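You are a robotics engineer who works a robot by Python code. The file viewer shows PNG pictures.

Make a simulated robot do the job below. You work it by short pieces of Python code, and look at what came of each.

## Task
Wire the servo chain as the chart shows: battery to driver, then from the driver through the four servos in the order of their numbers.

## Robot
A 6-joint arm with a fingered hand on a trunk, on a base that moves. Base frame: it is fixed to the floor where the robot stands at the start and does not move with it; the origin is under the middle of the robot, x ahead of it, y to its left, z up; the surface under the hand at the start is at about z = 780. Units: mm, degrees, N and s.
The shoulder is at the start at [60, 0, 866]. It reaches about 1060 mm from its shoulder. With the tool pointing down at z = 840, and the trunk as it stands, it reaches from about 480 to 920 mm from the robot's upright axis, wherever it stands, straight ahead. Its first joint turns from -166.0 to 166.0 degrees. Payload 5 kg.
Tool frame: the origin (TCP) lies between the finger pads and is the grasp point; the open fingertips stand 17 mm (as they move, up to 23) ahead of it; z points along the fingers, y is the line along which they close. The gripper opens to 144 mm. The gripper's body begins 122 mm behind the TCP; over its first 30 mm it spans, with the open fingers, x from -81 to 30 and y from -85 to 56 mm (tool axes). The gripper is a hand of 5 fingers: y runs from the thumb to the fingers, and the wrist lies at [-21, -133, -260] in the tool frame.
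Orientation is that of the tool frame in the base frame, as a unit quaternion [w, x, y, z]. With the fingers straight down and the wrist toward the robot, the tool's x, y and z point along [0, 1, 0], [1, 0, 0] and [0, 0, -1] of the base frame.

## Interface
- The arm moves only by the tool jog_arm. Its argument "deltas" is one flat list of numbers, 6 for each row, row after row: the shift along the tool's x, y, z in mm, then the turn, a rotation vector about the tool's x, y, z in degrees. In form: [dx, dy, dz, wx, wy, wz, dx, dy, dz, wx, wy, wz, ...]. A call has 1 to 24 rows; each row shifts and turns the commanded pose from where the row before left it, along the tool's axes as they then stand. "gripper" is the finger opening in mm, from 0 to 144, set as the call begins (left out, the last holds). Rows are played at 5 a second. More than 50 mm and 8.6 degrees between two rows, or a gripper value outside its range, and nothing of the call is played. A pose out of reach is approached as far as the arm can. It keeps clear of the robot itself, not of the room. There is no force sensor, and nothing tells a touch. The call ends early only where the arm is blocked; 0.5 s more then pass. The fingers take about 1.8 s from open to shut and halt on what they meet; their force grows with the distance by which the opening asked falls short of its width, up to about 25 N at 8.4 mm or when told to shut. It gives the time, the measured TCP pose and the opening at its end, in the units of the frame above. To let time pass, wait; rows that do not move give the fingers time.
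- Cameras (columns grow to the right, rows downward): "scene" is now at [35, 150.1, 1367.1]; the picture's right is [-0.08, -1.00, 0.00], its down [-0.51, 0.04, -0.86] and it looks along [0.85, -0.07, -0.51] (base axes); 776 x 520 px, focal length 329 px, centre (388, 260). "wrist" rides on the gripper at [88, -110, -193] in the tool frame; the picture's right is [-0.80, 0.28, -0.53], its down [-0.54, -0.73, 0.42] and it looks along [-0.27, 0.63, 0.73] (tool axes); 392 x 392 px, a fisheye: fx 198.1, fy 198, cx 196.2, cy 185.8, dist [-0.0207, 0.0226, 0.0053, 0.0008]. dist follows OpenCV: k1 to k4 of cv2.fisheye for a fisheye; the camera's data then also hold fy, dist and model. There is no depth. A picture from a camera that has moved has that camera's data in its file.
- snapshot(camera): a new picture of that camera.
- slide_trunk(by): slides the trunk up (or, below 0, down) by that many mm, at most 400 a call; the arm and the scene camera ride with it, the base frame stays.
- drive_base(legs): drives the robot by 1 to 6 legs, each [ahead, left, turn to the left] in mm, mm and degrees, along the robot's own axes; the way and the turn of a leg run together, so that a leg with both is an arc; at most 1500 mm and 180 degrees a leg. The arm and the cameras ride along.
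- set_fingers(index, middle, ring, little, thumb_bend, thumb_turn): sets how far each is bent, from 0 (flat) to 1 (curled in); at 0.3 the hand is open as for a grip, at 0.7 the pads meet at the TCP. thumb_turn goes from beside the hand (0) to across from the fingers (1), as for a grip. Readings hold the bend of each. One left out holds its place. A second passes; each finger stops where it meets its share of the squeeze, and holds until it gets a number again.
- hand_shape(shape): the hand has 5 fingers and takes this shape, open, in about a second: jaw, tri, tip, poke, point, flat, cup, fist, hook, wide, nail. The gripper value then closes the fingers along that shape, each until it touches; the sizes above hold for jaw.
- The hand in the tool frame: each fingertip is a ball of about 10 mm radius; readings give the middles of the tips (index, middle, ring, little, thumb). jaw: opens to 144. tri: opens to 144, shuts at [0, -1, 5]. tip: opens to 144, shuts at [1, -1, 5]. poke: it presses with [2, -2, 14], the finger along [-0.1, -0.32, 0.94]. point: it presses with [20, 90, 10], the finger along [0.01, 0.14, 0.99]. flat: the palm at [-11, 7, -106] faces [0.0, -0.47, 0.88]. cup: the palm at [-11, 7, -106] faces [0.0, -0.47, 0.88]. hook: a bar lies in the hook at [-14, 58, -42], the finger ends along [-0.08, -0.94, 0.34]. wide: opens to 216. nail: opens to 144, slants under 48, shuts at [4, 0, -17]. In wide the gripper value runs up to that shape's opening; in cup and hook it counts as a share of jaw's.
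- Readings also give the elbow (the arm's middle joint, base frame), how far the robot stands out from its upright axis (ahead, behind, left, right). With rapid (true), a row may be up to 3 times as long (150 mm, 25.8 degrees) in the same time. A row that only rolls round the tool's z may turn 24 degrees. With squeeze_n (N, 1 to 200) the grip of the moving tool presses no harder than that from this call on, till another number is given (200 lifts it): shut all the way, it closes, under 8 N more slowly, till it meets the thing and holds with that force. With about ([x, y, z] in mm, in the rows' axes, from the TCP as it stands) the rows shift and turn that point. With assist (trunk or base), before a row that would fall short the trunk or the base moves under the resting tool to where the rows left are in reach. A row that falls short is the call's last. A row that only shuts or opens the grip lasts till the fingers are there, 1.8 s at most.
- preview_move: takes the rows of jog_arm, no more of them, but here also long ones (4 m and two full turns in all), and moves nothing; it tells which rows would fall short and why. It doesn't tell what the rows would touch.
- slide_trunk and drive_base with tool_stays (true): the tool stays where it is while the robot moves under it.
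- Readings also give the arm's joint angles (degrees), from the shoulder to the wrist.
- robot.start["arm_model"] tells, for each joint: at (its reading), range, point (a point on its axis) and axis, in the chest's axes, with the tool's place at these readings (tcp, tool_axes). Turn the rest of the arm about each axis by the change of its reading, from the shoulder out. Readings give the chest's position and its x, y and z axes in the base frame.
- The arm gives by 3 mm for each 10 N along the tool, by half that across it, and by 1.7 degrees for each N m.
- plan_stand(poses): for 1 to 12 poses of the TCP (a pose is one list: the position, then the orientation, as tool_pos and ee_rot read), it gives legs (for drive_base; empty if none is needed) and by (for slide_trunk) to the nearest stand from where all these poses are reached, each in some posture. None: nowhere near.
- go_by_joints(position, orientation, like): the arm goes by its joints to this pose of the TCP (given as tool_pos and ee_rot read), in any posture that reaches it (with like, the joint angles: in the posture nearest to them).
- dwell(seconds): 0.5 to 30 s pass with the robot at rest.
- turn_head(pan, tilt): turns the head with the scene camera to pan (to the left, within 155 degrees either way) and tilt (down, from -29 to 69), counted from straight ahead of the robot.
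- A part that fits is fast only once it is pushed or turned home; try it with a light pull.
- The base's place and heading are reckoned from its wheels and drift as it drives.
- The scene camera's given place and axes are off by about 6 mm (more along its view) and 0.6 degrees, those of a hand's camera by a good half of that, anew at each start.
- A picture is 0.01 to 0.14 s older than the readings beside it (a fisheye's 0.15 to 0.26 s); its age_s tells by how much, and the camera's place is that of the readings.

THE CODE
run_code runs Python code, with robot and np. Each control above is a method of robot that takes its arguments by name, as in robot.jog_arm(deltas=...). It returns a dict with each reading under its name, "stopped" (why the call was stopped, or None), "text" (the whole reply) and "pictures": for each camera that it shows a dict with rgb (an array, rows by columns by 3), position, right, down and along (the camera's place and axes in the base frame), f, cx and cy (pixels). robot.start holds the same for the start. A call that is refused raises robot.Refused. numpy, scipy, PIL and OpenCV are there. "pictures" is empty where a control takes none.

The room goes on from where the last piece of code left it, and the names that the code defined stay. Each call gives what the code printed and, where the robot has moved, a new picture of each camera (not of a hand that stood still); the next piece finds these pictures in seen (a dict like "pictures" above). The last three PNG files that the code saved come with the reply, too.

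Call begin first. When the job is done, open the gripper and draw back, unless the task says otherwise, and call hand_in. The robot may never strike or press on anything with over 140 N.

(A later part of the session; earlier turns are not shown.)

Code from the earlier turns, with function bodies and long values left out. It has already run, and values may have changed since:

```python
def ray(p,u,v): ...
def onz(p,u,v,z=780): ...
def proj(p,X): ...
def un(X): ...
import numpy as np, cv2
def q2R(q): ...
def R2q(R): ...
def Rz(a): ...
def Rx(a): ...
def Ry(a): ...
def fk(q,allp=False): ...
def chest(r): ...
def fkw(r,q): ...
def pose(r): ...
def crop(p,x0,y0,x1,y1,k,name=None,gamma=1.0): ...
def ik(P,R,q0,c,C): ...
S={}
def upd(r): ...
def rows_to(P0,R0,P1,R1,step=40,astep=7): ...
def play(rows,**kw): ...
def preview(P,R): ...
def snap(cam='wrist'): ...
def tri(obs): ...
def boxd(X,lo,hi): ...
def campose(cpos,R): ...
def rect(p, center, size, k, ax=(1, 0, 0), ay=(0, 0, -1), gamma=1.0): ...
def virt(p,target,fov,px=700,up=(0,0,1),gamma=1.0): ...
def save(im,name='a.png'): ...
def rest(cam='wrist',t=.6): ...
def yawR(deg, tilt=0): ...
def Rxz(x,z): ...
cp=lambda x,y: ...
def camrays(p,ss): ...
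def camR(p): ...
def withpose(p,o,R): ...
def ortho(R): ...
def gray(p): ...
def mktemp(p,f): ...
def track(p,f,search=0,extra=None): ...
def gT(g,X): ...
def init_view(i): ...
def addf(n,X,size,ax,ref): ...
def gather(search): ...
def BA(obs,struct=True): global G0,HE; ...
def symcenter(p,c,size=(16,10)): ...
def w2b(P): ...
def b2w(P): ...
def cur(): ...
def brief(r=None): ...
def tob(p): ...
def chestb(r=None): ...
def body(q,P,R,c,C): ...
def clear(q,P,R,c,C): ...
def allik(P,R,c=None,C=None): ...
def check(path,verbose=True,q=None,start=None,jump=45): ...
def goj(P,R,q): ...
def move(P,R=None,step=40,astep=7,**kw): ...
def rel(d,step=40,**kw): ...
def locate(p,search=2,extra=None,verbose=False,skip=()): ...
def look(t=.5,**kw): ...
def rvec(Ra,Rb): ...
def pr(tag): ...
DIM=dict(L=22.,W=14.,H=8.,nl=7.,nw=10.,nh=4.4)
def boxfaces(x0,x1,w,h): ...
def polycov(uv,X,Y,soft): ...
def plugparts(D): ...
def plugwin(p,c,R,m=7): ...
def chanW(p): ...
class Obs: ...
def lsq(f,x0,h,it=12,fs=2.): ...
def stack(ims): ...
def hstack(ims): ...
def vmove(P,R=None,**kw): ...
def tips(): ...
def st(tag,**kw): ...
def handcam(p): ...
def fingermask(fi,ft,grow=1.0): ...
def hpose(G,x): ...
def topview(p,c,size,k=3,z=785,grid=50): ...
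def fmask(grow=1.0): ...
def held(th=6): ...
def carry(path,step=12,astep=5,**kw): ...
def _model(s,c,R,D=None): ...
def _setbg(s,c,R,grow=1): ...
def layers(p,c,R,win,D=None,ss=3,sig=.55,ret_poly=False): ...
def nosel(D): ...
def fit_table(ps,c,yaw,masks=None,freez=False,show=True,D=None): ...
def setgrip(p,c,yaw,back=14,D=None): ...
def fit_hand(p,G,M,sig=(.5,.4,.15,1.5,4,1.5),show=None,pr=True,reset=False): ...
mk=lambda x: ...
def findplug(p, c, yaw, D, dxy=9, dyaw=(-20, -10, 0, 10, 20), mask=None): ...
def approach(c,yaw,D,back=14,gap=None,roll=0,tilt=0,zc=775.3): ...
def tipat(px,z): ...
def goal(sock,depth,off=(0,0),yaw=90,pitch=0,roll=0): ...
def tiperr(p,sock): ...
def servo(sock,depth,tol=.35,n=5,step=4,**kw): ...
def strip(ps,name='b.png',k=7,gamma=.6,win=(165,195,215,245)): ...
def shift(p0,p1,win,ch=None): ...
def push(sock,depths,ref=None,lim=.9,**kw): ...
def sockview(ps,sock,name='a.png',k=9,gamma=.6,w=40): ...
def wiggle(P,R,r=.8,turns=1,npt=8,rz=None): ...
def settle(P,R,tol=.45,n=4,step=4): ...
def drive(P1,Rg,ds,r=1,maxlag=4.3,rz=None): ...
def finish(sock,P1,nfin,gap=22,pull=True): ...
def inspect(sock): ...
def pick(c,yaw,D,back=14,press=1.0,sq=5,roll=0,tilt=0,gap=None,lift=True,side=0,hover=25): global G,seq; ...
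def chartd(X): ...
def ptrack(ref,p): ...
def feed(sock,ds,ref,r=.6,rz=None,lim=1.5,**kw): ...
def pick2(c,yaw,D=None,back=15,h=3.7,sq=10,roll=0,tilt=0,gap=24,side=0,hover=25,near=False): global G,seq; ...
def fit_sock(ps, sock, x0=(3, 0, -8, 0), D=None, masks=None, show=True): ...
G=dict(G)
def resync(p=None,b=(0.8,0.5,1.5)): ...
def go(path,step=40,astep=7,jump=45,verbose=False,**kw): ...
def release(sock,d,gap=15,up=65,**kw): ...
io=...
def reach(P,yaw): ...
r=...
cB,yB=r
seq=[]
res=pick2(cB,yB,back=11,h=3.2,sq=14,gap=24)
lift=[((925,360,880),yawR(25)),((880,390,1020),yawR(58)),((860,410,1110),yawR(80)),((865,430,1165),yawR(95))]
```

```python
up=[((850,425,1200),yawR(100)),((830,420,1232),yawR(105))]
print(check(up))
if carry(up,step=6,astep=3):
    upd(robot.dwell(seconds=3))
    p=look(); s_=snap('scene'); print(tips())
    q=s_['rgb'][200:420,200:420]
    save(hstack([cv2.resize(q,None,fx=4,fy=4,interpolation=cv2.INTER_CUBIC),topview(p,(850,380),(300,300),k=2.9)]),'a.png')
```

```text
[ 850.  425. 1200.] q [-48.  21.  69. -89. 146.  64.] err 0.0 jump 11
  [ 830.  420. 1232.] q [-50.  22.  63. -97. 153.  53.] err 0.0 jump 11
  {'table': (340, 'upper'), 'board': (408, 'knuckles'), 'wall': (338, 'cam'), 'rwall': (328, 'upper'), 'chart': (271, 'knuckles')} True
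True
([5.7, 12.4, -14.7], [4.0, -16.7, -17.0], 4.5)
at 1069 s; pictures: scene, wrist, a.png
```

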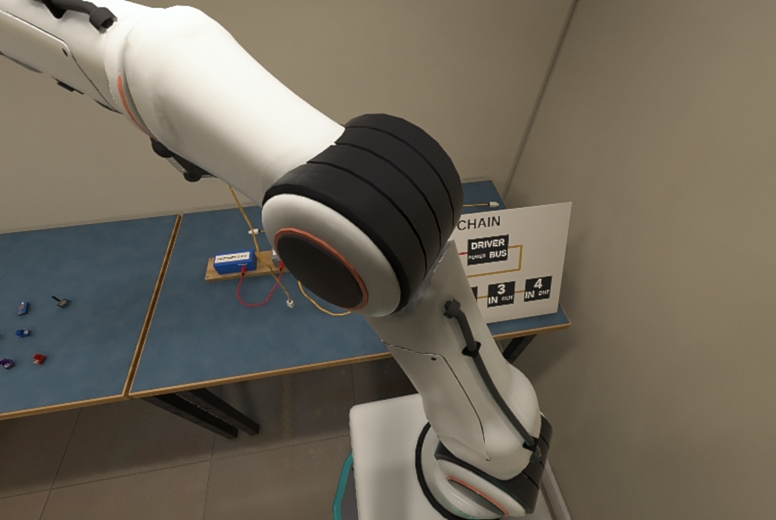

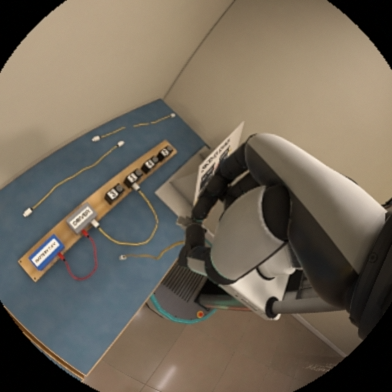

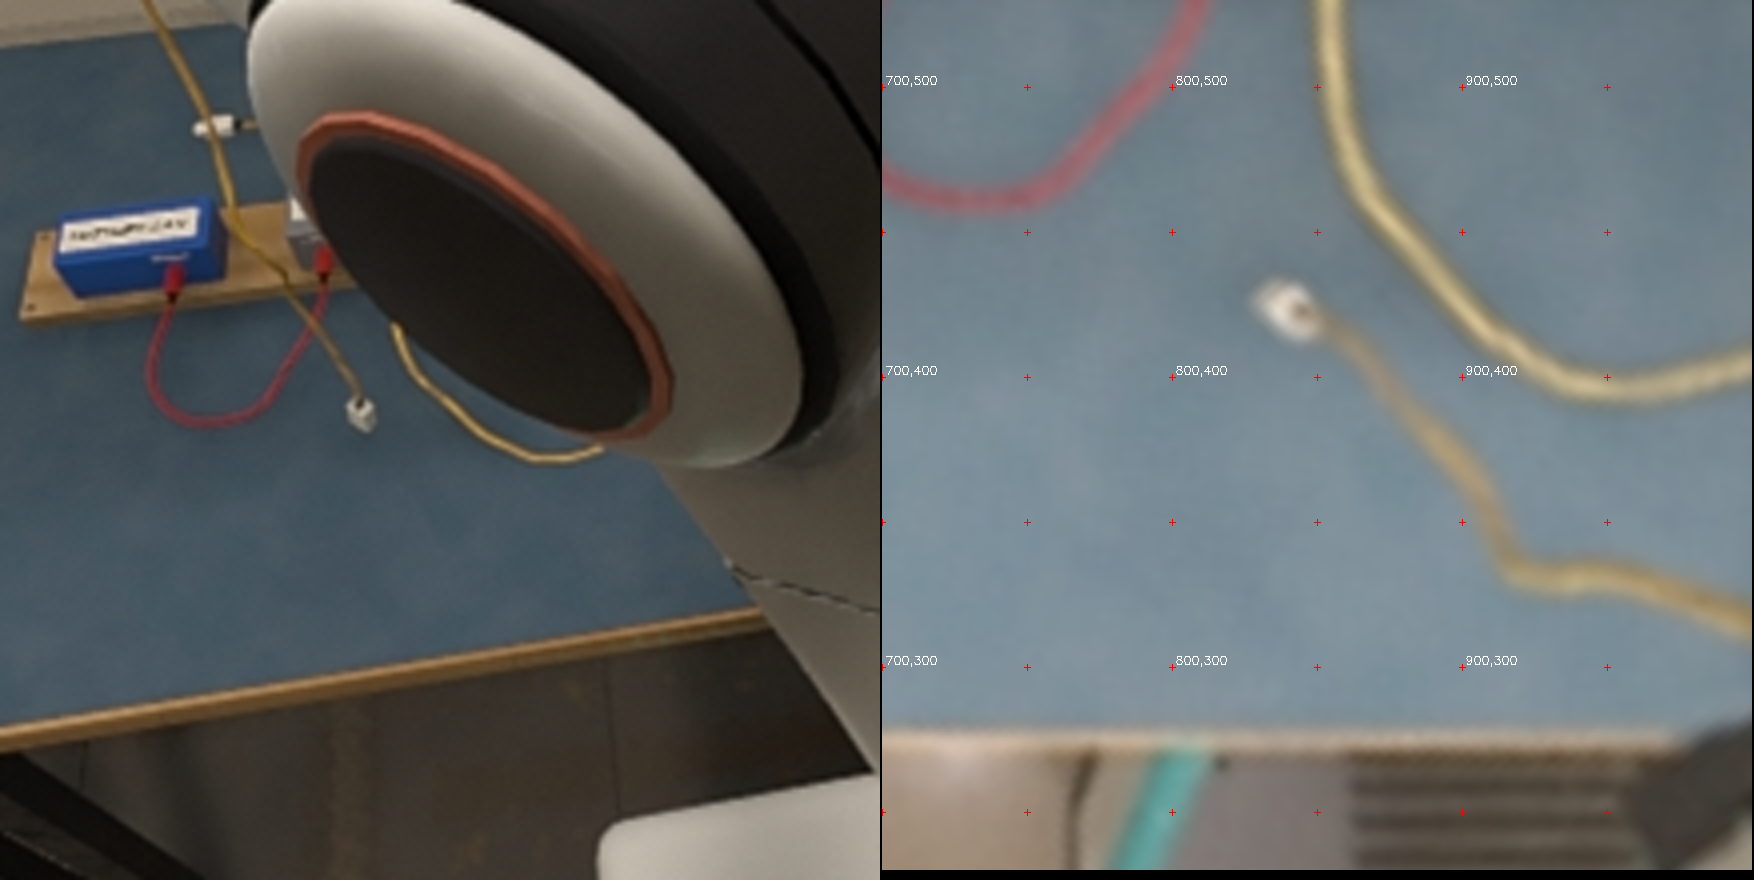

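```python
dn=[((815,385,1225),yawR(105)),((815,385,1190),yawR(105)),((835,425,1160),yawR(103)),((920,425,1150),yawR(100)),((990,390,1110),yawR(100))]
print(check(dn))
if carry(dn[:2],step=6) and carry(dn[2:],step=12):
    p=look(); s_=snap('scene'); fit_hand(p,G,G['M']); print(tips())
    save(stack([topview(p,(900,380),(500,260),k=2.4),topview(s_,(900,380),(500,260),k=2.4)]),'a.png')
```

```text
[ 815.  385. 1225.] q [-54.  20.  67. -96. 154.  56.] err 0.0 jump 4
  [ 815.  385. 1190.] q [-54.  19.  73. -86. 143.  68.] err 0.0 jump 11
  [ 835.  425. 1160.] q [-49.  21.  74. -81. 135.  73.] err 0.0 jump 8
  [ 920.  425. 1150.] q [-43.  12.  88. -75. 126.  79.] err 0.0 jump 8
  [ 990.  390. 1110.] q [-39.   1. 106. -69. 113.  87.] err 0.0 jump 10
  {'table': (340, 'upper'), 'board': (340, 'knuckles'), 'wall': (338, 'cam'), 'rwall': (328, 'upper'), 'chart': (129, 'knuckles')} True
True
  hand [ 2.61  1.37 -0.02  6.04  8.72  7.71] tip [25.81 -5.11 -1.06] px [176.57 219.9 ] [182.26 221.85] rms 17.2 con 20
([5.7, 12.4, -14.7], [4.0, -16.7, -17.0], 4.5)
at 1080 s; pictures: scene, wrist, a.png
```

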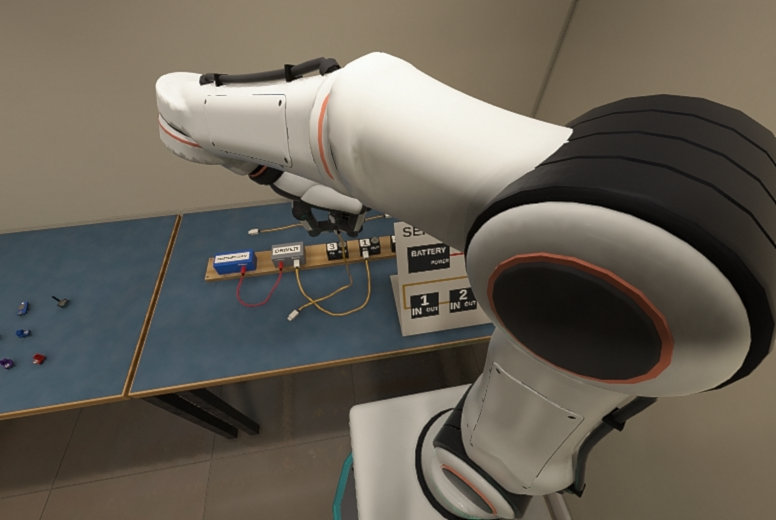

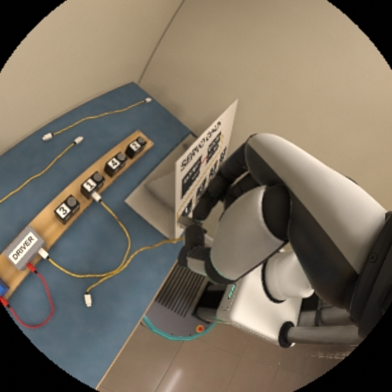

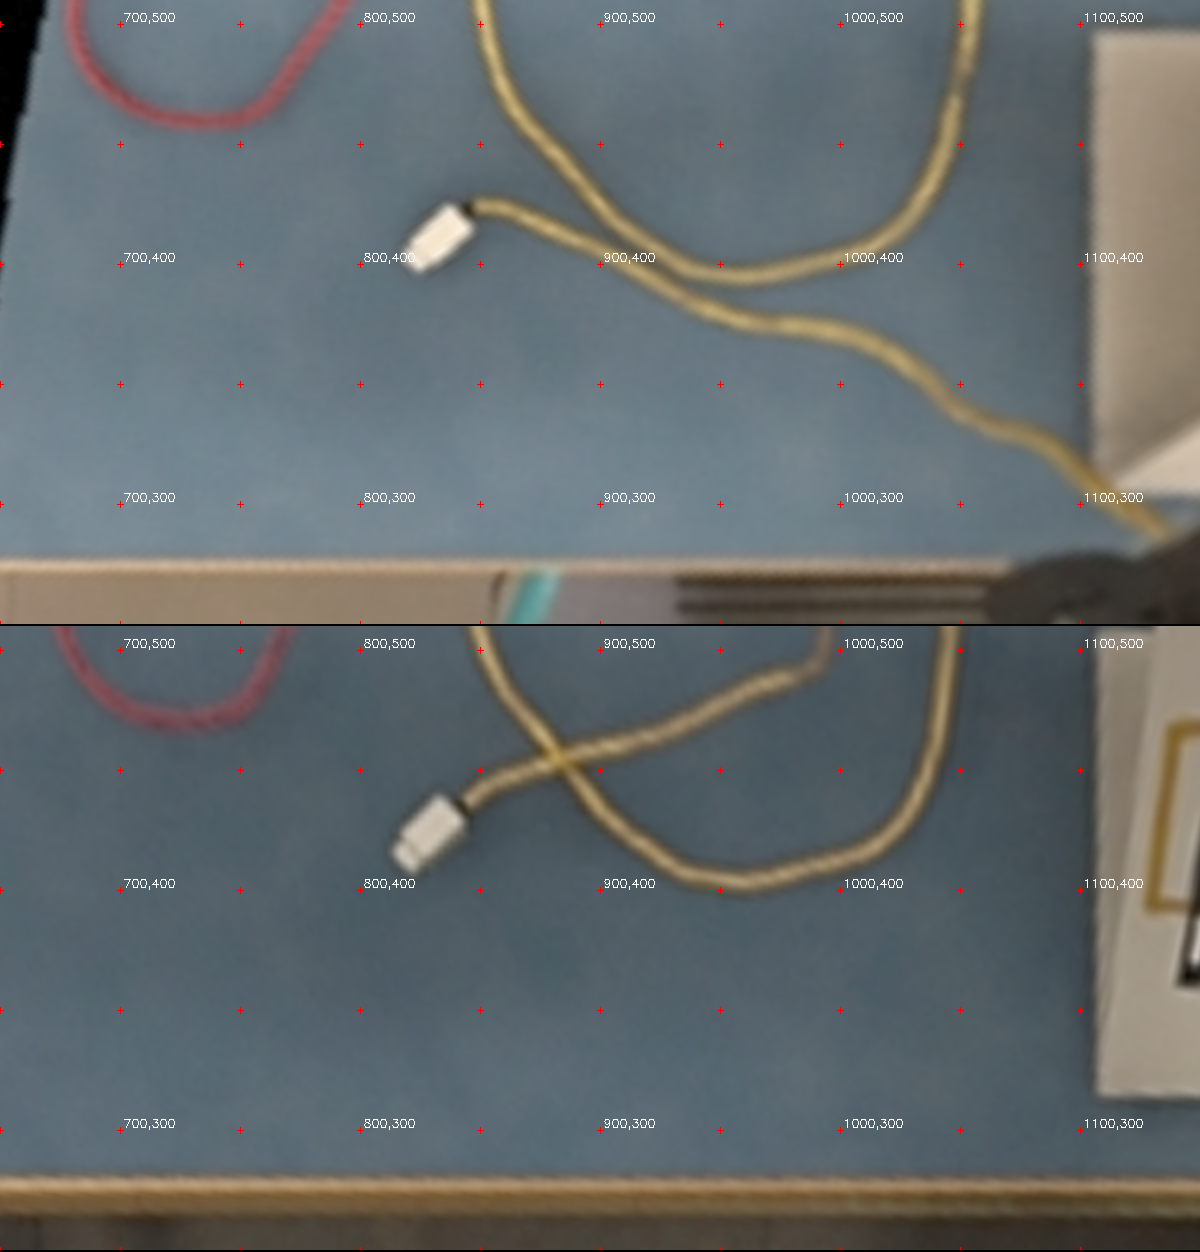

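```python
pa=[((1000,310,1130),yawR(100)),((1000,290,1148),yawR(100))]
print(check(pa))
if carry(pa,step=10):
    p=look(); s_=snap('scene'); print(tips())
    save(stack([topview(p,(900,380),(500,260),k=2.4),topview(s_,(900,380),(500,260),k=2.4)]),'a.png')
```

```text
[1000.  310. 1130.] q [-46. -10. 115. -71. 121.  87.] err 0.0 jump 5
  [1000.  290. 1148.] q [-48. -13. 115. -73. 127.  84.] err 0.0 jump 5
  {'table': (339, 'upper'), 'board': (369, 'knuckles'), 'wall': (414, 'cam'), 'rwall': (299, 'upper'), 'chart': (155, 'knuckles')} True
True
LOST 0.0
at 1084 s; pictures: scene, wrist
```

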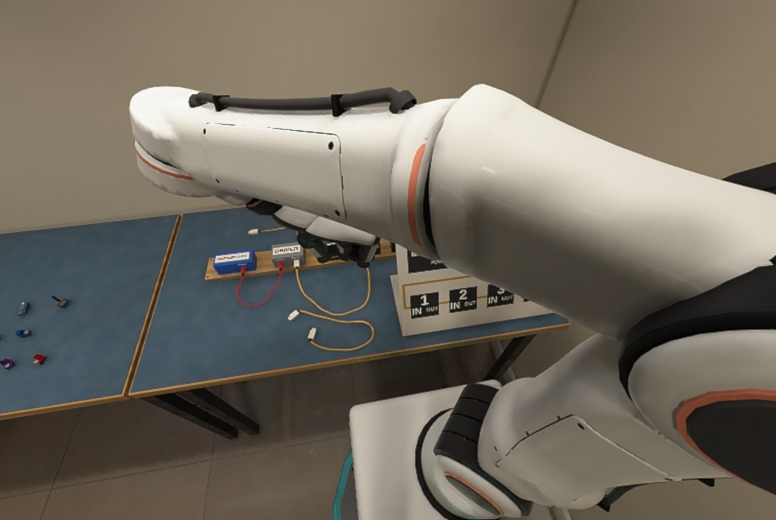

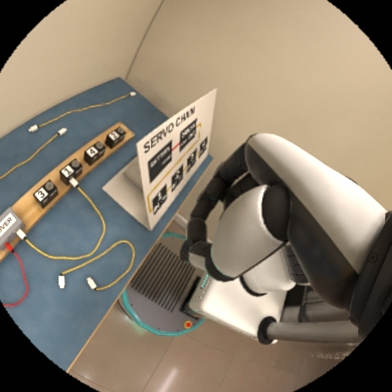

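```python
seq=[]
play([[0]*6],gripper=24)
if go([((960,400,1000),yawR(130)),((920,440,880),yawR(165))]):
    p=st('h'); print(p['nf']); S['bias']=p['Pv']-S['cmd'][0]
    r1=findplug(p,(827,405,783.1),225,DIM,mask=fmask(2)); 
    r2=findplug(p,(880,355,783.1),110,DIM,mask=fmask(2)); 
    save(topview(p,(930,390),(320,240),k=3.5),'a.png')
    for y in [200,210,225]:
        print(y,[q.round(0) for q in allik(np.array([842,417,779.]),yawR(y))])
```

```text
h [924.68 441.62 883.8 ] [ 0.21  0.07 -0.04] ([2.2, 23.2, -15.8], [2.8, -23.2, -17.3], 25.0)
8
coarse [  0.98 826.   404.5  215.  ]
fit [826.13 404.04 783.1  218.48] rms 7.7
coarse [8.20e-01 8.81e+02 3.56e+02 9.00e+01]
fit [883.51 355.46 783.1   70.04] rms 6.6
200 [array([-39.,  26.,   0., 131.,  47., -20., -20.]), array([ -39.,   26.,    0.,  131., -143.,   20.,  150.])]
210 [array([-35.,  26.,   0., 132.,  18., -18.,  -4.])]
225 [array([-30.,  27.,   0., 130., -28., -18.,  25.]), array([ -30.,   27.,    0.,  130.,  143.,   18., -164.])]
at 1088 s; pictures: scene, wrist, a.png
```

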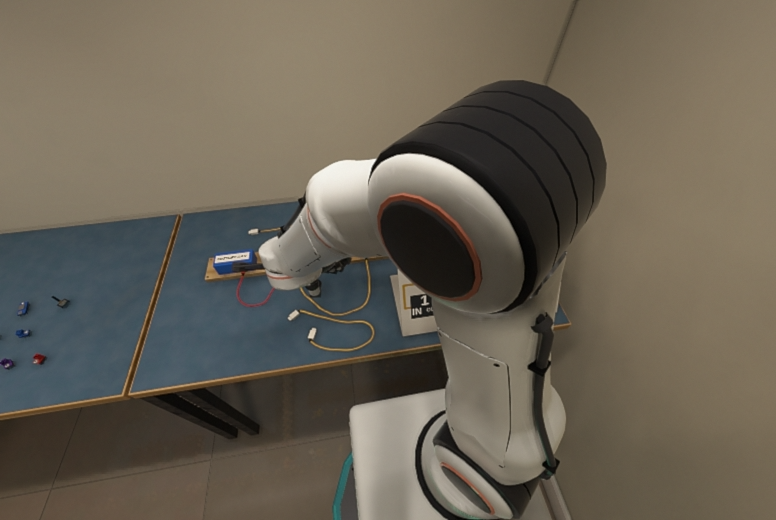

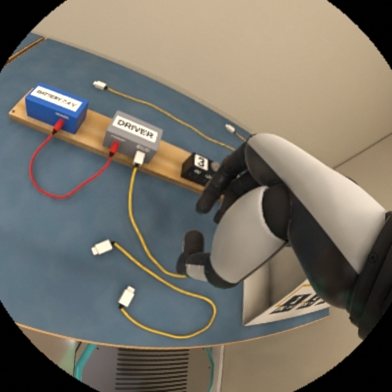

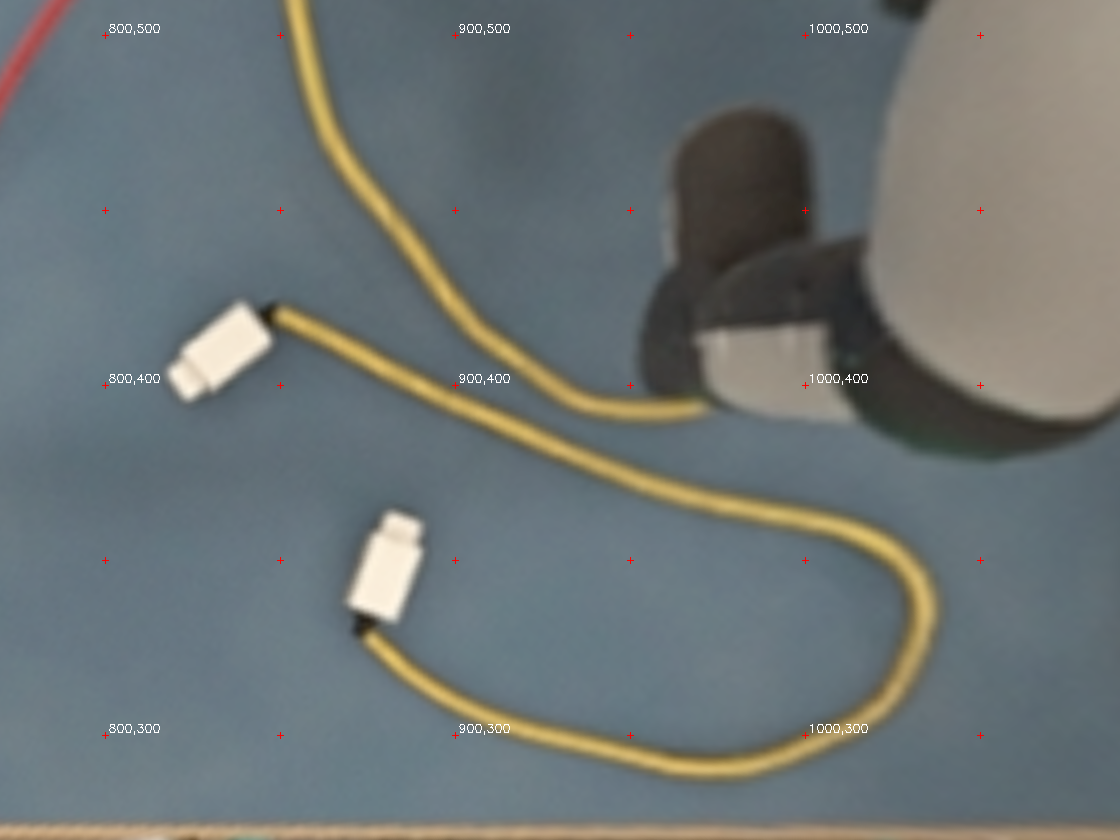

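```python
def rough(cb,yaw,sq=7,gap=25,z=779.0,hover=30):
    R=yawR(yaw); P=np.array([cb[0],cb[1],z])-R@np.array([3.8,-0.5,0])
    if not go([(P+[0,0,hover]-S['bias'],R)],gripper=gap): return False
    p=st('hov'); S['bias']=p['Pv']-S['cmd'][0]
    if not check([(P-S['bias'],R)],False): print('no reach'); return False
    vmove(P+[0,0,6],step=8); p=st('pre'); S['bias']=p['Pv']-S['cmd'][0]
    vmove(P,step=2); p=st('down')
    play([[0]*6],gripper=0,squeeze_n=sq); p=st('shut')
    rel([0,0,4],step=2); rel([0,0,10],step=4); p=st('up')
    return held(3)
seq=[]
print(check([((860,425,830),yawR(190)),((838,412,809),yawR(203)),((838,412,779),yawR(203))]))
if go([((860,425,830),yawR(190))]):
    ok=rough((834.7,410.8),203)
    print(ok)
    strip(seq[-4:],'a.png')
```

```text
[860. 425. 830.] q [ -40.   18.  132. -107.   21.  122.] err 0.0 jump 13
  [838. 412. 809.] q [ -39.   21.  132. -139.   16.  145.] err 0.0 jump 32
  [838. 412. 779.] q [ -39.   26.  132. -149.   20.  154.] err 0.0 jump 11
  {'table': (27, 'knuckles'), 'board': (57, 'knuckles'), 'wall': (348, 'knuckles'), 'rwall': (328, 'upper'), 'chart': (121, 'palm')} True
True
hov [838.32 411.62 808.84] [-0.09 -0.01 -0.3 ] ([2.2, 23.2, -15.8], [2.5, -24.0, -17.9], 24.8)
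pre [837.25 412.84 784.5 ] [ 0.03  0.01 -0.3 ] ([2.2, 23.2, -15.8], [2.5, -24.0, -17.9], 24.8)
down [837.54 413.58 779.85] [-0.    0.03 -0.37] ([2.2, 23.2, -15.8], [2.5, -24.0, -17.9], 24.8)
shut [837.27 414.8  780.1 ] [ 0.09  0.07 -0.26] ([5.1, 12.1, -16.3], [2.7, -16.8, -18.3], 6.7)
up [837.44 412.21 794.14] [ 0.01 -0.   -0.36] ([5.1, 12.1, -16.3], [2.7, -16.8, -18.3], 6.4)
True
at 1099 s; pictures: scene, wrist, a.png
```

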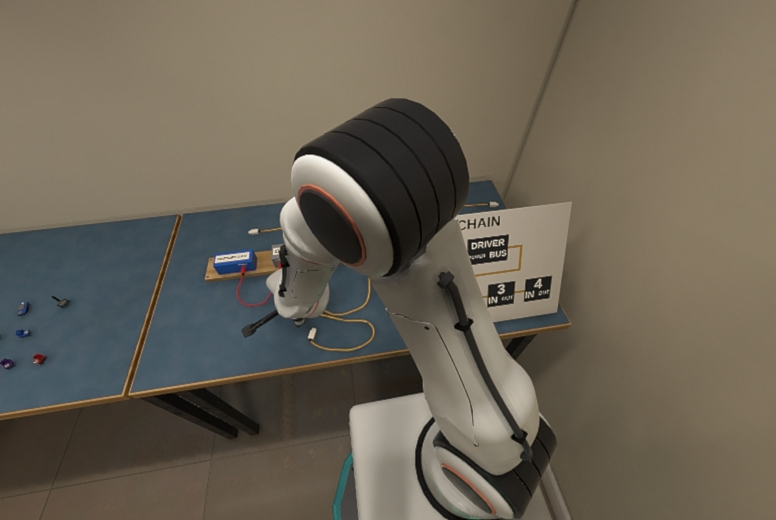

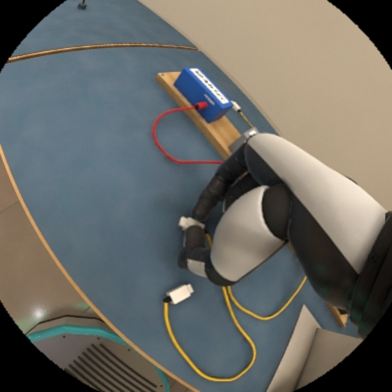

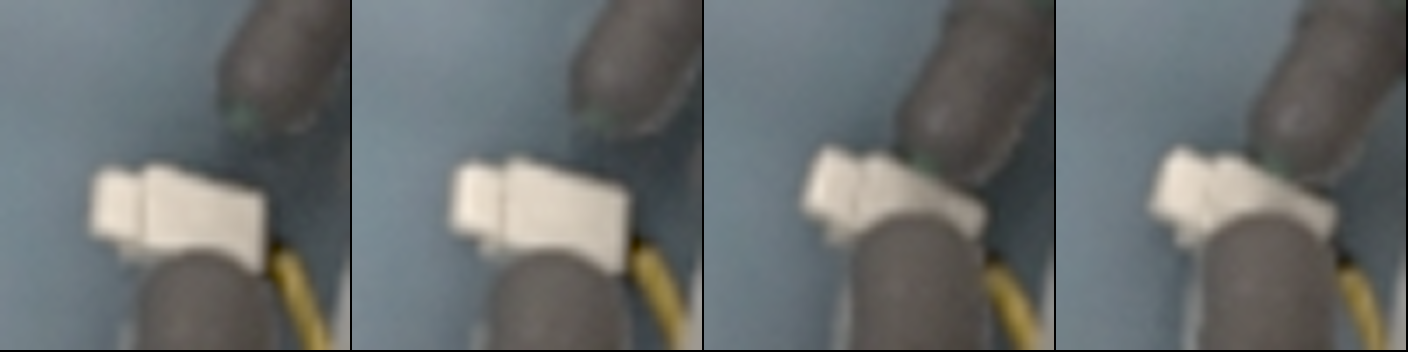

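```python
def setdown(P,R,gap=24,up=14):
    P=np.array(P,float)
    vmove(P+[0,0,8],R,step=6); p=st('pre'); S['bias']=p['Pv']-S['cmd'][0]
    vmove(P,R,step=2)
    play([[0]*6],gripper=gap)
    rel([0,0,up],step=4)
    p=st('open'); S['bias']=p['Pv']-S['cmd'][0]
    return p
S['th']=3
seq=[]
pa=[((850,425,820),yawR(185)),((900,470,825),yawR(145)),((962,500,815),yawR(98))]
if carry(pa,step=10,astep=4):
    p=setdown((965,503,780.5),yawR(95))
    r=findplug(p,(963,518,783.1),95,DIM,mask=fmask(2)); print(r)
    s_=snap('scene')
    strip(seq[-2:],'a.png',k=9)
    save(topview(s_,(930,420),(400,280),k=2.5),'b.png')
```

```text
pre [963.87 503.27 788.69] [-0.18  0.29  0.05] ([5.6, 11.6, -14.8], [2.7, -16.8, -18.3], 6.5)
open [964.8  503.27 794.06] [-0.11  0.29  0.06] ([4.1, 22.9, -15.8], [3.0, -24.3, -18.5], 24.7)
coarse [8.400e-01 9.585e+02 5.210e+02 1.150e+02]
fit [960.12 518.72 783.1  114.16] rms 4.7
(array([960.11571401, 518.72012712, 783.10044649]), np.float64(114.16285955327803))
at 1112 s; pictures: scene, wrist, a.png, b.png
```

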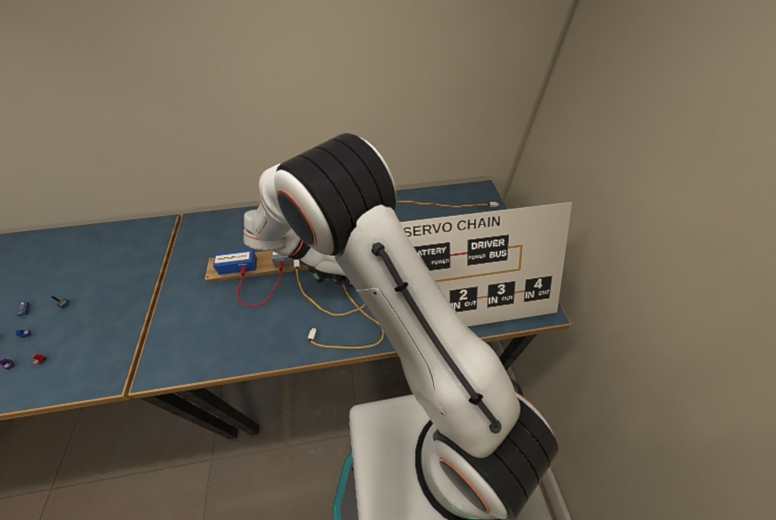

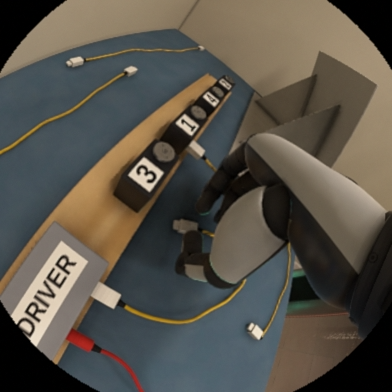

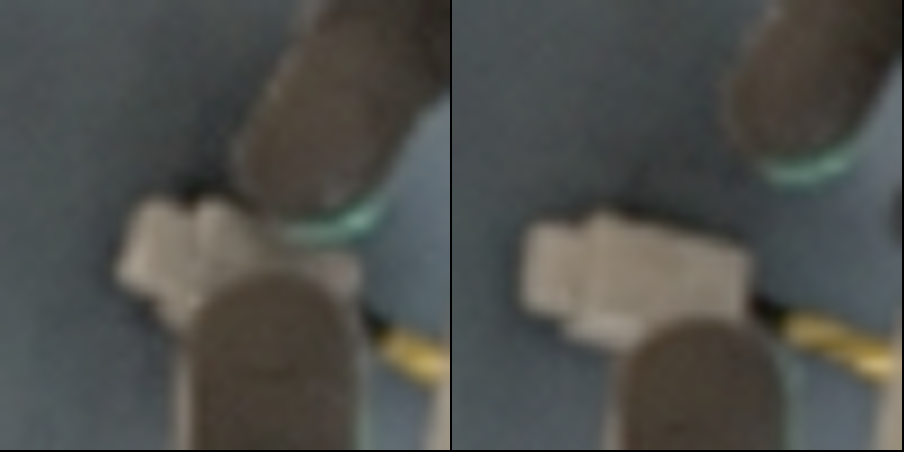

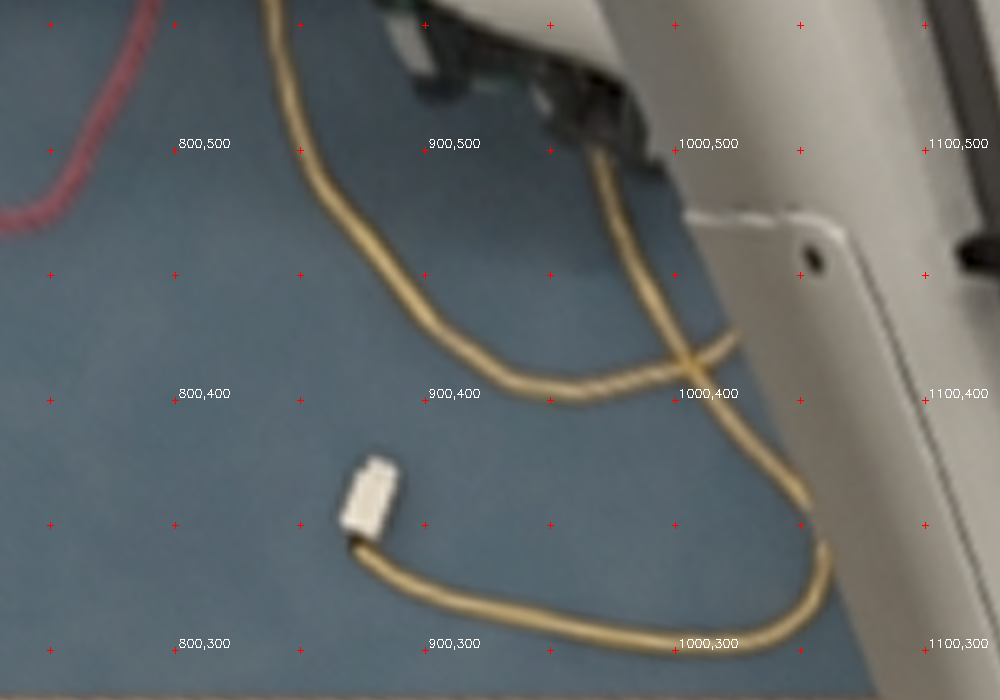

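```python
cB,yB=r
seq=[]
res=pick2(cB,yB,back=12.5,h=3.4,sq=8,gap=22)
print(res); brief()
px0=G['px'].copy(); z0=G['c'][2]; R0g=G['R'].copy()
print(G['c'],G['R'].round(3))
strip(seq[-5:],'a.png')
```

```text
pre [969.66 502.4  786.37] [-0.15  0.01 -0.38] ([4.2, 22.4, -15.5], [3.1, -21.5, -17.5], 22.3)
fit [960.06 518.71 783.1  116.24] rms 6.5
down [-0.41  0.24 -0.17] 6
fit [960.17 518.57 783.1  118.56] rms 8.3
shut [968.63 502.96 778.55] [-0.31 -0.1  -0.41] ([4.7, 13.8, -16.4], [2.8, -15.9, -18.7], 10.4)
fit [959.95 519.83 783.1  125.57] rms 8.3
grip [18.94 -0.47 -4.66] yaw in hand -9.7
  hand [-0.26 -0.12  0.49 -0.67  8.14 -2.47] tip [25.55 -0.61 -2.43] px [178.66 216.44] [184.25 218.59] rms 6.7 con 89
up [968.81 503.18 781.86] [-0.34 -0.08 -0.4 ] ([4.7, 13.8, -16.4], [2.9, -16.1, -18.4], 10.3)
  hand [-0.19 -0.17  0.36 -0.74  7.13 -2.07] tip [25.65 -0.72 -2.64] px [178.64 216.42] [184.2  218.57] rms 5.8 con 84
up [969.92 502.   796.28] [-0.34 -0.11 -0.41] ([4.7, 13.8, -16.4], [2.9, -16.1, -18.4], 10.3)
  hand [-0.07 -0.24  0.19 -0.38  5.77 -1.45] tip [25.8  -0.89 -2.94] px [178.6 216.4] [184.13 218.54] rms 5.0 con 82
True
t 1122.0 P [970.2 501.  795. ] q [-34.2, 36.5, 0.0, 107.5, -64.4, 63.0, 116.7] gap 10.3 stop None
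[18.93852299 -0.46697455 -4.66040159] [[ 0.986 -0.169 -0.006]
 [-0.169 -0.986 -0.001]
 [-0.005  0.002 -1.   ]]
at 1122 s; pictures: scene, wrist, a.png
```

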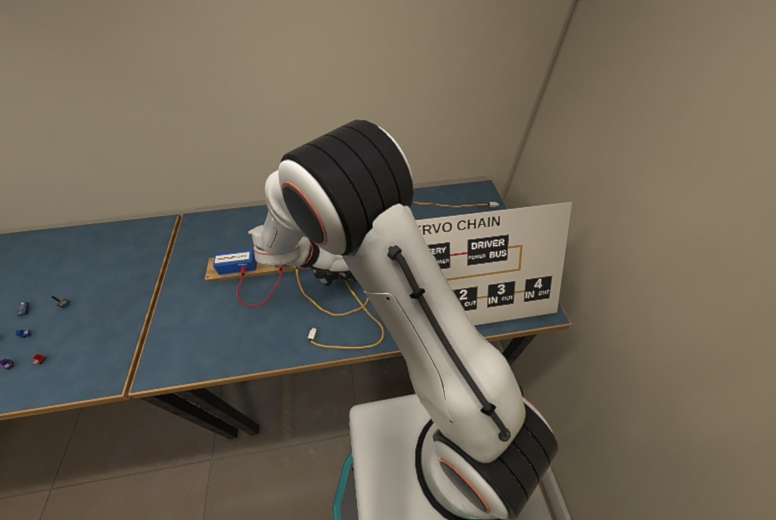

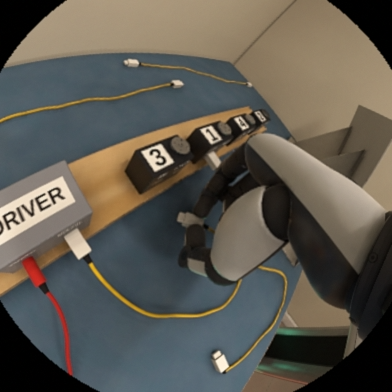

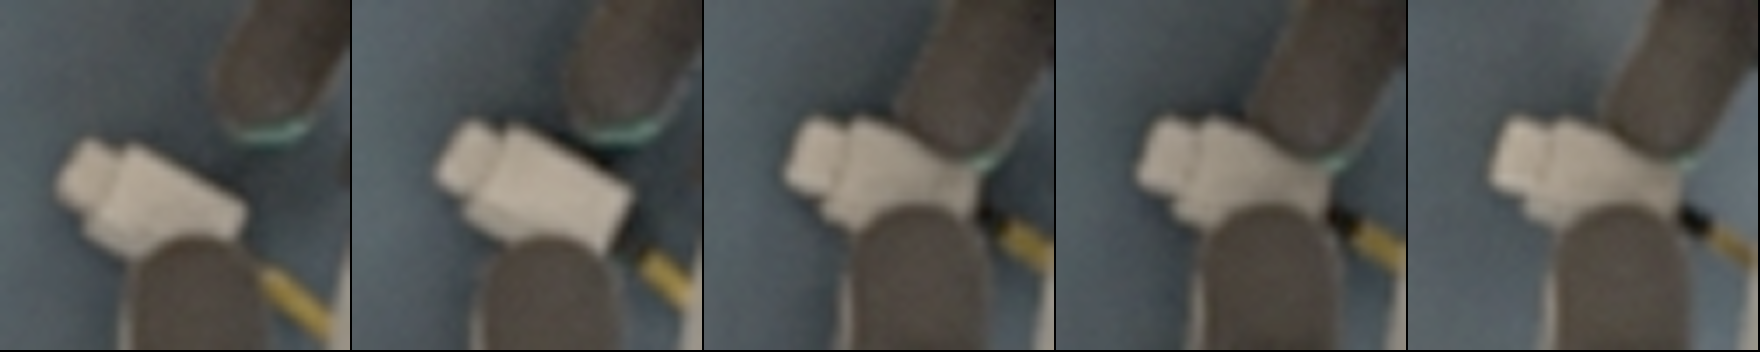

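```python
seq=[]
p=setdown((962,505,779.5),yawR(98))
rel([0,0,25],step=12); st('v0')
if go([((1010,515,865),yawR(100))]): st('v1')
if go([((990,545,870),yawR(145))]): st('v2')
r=findplug(seq[-1],(958,521,783.1),110,DIM,mask=fmask(2)); print(r)
save(hstack([topview(q,(960,505),(70,90),k=6) for q in seq[1:]]),'a.png')
import dis
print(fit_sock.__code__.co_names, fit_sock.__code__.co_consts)
```

```text
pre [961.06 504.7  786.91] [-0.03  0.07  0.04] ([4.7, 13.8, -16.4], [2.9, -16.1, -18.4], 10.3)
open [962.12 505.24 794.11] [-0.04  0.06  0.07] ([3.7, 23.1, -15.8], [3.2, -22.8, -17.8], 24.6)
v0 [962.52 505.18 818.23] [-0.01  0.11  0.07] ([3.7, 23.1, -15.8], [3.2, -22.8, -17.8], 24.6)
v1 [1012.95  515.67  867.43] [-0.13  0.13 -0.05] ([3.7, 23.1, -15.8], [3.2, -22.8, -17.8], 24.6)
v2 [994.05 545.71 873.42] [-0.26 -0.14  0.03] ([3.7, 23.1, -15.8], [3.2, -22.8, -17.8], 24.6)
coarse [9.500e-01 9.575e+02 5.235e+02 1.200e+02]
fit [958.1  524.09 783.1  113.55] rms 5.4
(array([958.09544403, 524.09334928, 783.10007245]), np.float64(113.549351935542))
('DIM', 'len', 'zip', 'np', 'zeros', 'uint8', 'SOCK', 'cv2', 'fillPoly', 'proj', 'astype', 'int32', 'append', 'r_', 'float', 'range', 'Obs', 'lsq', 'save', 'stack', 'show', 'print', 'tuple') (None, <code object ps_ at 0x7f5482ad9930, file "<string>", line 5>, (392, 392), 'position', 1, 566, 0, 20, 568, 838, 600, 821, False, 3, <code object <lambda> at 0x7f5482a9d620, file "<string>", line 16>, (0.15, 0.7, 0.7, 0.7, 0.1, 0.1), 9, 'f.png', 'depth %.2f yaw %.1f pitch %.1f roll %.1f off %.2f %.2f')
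at 1133 s; pictures: scene, wrist, a.png
```

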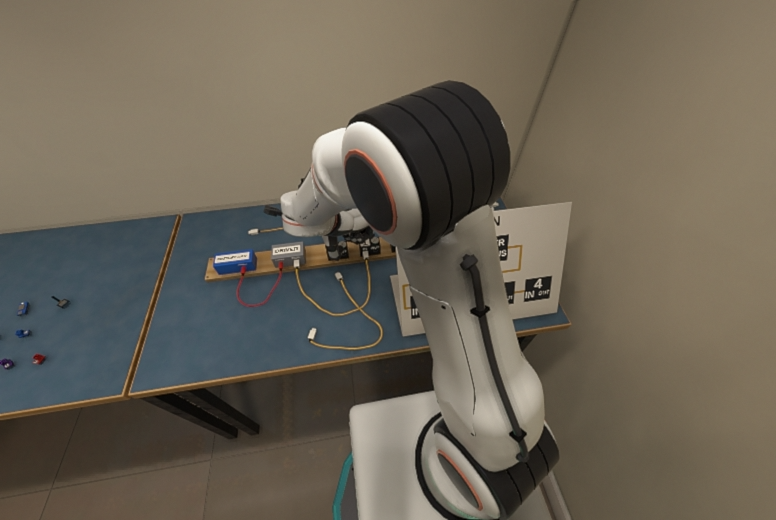

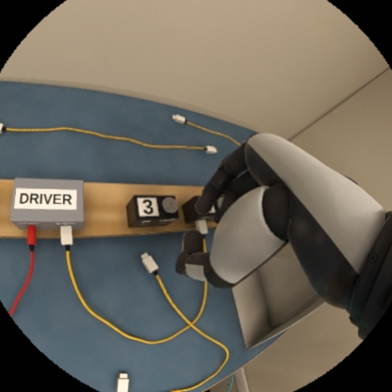

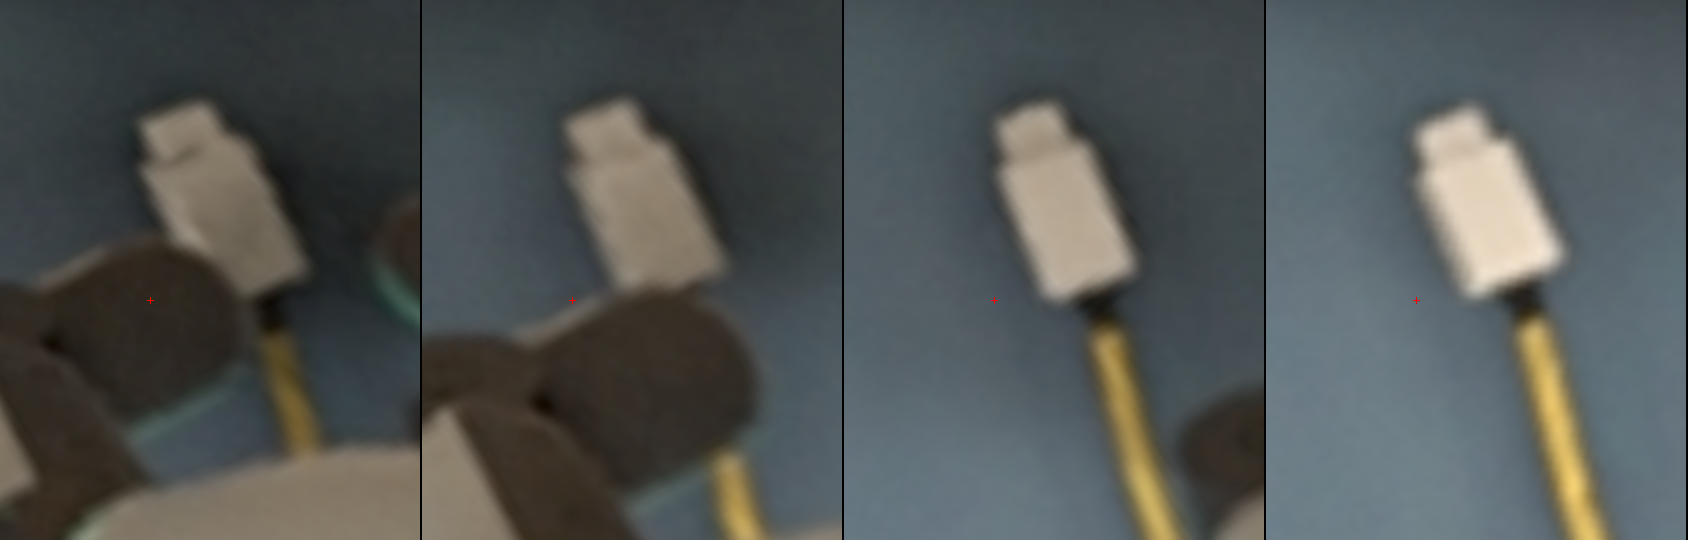

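```python
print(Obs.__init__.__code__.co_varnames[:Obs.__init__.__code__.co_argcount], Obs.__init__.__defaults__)
print([k for k in Obs.__dict__ if not k.startswith('__')])
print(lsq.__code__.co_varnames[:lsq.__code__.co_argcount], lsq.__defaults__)
dis.dis(fit_sock)
```

```text
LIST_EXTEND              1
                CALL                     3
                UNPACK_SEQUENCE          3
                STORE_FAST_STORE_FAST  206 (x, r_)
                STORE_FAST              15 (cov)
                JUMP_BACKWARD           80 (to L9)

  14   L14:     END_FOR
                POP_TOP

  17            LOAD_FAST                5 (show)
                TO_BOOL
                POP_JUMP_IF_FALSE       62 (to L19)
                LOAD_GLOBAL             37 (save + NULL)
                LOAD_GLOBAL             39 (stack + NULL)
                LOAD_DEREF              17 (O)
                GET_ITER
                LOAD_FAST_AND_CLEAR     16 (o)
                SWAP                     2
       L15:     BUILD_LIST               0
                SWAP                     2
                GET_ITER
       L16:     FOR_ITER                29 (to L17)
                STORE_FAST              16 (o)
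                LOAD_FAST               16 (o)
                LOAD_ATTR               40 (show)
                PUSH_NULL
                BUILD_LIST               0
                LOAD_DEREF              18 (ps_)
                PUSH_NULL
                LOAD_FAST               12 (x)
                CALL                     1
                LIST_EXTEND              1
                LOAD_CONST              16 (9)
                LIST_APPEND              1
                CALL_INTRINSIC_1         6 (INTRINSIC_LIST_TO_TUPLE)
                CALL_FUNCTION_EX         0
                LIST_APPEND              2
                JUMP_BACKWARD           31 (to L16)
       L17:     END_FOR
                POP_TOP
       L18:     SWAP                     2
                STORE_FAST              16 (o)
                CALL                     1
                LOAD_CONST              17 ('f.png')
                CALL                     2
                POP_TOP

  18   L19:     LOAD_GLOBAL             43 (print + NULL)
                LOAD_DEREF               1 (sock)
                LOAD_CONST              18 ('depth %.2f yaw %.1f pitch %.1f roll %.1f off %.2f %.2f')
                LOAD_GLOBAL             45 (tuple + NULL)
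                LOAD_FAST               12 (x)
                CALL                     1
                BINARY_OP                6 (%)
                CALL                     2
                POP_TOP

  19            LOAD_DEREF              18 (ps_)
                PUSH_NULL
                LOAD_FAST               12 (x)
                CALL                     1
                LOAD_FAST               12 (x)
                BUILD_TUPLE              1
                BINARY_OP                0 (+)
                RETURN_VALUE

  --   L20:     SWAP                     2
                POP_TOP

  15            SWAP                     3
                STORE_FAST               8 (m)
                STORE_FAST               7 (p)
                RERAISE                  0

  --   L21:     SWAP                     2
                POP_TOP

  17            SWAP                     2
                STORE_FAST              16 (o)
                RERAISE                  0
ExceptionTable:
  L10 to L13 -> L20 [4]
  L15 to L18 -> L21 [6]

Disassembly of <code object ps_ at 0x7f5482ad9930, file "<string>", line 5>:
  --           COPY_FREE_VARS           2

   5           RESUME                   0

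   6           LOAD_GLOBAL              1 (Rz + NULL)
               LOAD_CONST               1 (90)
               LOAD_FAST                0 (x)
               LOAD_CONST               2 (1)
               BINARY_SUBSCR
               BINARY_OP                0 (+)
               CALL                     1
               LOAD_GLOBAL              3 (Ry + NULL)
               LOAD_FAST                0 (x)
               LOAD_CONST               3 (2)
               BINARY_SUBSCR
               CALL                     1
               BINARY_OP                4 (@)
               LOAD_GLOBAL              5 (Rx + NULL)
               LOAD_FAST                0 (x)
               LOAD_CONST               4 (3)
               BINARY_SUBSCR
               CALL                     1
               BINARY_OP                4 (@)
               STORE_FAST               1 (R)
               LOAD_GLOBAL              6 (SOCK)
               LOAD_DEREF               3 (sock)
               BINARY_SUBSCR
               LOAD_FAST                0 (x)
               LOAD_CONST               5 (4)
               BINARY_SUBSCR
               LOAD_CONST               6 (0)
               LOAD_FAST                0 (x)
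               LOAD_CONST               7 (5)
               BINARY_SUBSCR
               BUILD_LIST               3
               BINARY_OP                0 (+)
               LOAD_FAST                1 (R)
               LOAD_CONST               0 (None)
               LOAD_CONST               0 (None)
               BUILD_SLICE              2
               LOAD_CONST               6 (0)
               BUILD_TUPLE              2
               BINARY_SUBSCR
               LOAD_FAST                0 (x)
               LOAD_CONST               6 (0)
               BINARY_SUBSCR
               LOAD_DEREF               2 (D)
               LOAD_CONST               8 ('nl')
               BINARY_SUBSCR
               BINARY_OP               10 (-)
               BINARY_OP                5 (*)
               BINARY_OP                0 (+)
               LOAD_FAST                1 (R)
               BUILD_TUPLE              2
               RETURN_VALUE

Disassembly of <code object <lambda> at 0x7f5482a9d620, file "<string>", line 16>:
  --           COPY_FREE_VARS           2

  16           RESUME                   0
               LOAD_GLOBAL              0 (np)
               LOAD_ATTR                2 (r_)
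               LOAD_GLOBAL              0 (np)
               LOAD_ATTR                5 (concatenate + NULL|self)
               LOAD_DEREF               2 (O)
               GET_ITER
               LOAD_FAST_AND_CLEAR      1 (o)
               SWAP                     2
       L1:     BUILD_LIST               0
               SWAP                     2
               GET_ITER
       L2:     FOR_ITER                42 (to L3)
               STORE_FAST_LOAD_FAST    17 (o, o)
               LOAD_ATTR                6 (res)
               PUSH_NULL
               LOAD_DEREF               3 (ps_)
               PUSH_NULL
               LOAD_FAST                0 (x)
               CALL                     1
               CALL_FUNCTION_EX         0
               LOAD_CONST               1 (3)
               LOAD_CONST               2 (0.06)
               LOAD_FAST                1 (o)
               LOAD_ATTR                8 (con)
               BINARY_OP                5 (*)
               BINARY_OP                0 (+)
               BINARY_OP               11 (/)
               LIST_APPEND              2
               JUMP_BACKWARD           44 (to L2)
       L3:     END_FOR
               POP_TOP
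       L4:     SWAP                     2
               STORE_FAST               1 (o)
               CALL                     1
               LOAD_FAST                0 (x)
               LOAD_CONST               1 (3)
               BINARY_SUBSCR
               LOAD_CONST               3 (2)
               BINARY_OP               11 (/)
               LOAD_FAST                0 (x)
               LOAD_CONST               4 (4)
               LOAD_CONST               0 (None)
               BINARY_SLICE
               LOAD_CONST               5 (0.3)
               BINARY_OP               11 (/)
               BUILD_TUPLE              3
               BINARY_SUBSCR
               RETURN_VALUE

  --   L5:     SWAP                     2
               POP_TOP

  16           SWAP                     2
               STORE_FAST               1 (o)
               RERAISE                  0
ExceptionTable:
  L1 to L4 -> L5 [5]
at 1133 s; pictures: none, as the robot has not moved
```

```python
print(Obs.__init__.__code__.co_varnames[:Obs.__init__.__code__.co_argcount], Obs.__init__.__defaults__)
print([k for k in Obs.__dict__ if not k.startswith('__')])
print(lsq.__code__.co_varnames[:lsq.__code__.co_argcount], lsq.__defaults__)
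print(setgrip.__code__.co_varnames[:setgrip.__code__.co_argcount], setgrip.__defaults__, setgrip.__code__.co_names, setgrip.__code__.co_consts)
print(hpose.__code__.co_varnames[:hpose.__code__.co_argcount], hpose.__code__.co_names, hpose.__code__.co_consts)
f_=io.StringIO(); dis.dis(fit_sock,file=f_,depth=0); t=f_.getvalue(); i=t.find('(Obs'); print(t[i-1500:i+2200])
```

```text
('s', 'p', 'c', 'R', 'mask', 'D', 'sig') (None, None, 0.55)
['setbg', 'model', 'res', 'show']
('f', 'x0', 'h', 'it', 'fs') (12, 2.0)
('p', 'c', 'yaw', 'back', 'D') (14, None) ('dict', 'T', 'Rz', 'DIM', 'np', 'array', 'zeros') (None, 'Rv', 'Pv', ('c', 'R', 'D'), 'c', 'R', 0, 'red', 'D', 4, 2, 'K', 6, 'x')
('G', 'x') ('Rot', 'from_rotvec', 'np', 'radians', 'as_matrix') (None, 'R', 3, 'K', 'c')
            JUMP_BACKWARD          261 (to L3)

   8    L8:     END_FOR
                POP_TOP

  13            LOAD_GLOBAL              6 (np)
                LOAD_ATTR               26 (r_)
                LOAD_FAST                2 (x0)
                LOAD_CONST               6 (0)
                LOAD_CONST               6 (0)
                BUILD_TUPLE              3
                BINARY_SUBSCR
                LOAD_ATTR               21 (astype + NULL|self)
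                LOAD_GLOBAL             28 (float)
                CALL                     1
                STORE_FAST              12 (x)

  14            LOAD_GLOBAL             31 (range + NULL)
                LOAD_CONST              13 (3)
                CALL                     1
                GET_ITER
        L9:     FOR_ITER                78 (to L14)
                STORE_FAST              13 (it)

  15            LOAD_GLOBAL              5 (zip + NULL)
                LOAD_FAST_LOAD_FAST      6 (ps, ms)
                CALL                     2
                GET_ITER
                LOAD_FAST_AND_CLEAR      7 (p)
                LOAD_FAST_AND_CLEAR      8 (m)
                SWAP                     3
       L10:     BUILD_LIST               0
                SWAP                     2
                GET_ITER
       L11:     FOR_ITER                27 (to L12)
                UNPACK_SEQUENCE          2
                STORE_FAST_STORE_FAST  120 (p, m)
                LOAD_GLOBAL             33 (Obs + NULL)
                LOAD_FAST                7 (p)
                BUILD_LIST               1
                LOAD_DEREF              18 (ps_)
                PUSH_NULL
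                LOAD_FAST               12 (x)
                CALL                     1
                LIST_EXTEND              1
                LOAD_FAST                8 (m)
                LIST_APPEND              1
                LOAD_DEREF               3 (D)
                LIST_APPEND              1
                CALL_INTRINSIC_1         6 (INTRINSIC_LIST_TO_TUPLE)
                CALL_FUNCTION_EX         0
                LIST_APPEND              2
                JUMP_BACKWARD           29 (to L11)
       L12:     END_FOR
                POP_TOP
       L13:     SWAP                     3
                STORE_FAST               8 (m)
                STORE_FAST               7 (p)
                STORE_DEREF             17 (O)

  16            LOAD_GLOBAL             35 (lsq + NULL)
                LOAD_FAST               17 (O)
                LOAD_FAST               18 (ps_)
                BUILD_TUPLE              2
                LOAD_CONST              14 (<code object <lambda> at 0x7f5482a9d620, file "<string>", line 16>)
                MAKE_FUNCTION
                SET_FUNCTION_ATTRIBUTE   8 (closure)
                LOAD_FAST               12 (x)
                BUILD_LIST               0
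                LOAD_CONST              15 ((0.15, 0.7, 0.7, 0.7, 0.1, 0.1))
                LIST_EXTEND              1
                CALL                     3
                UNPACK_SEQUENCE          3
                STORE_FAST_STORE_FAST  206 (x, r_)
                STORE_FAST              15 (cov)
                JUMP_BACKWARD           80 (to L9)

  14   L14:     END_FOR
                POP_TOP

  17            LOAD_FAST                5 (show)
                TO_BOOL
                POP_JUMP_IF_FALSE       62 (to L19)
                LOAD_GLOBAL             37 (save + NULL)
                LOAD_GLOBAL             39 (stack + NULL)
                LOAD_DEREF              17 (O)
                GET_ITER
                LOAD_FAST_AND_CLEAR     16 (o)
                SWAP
at 1133 s; pictures: none, as the robot has not moved
```

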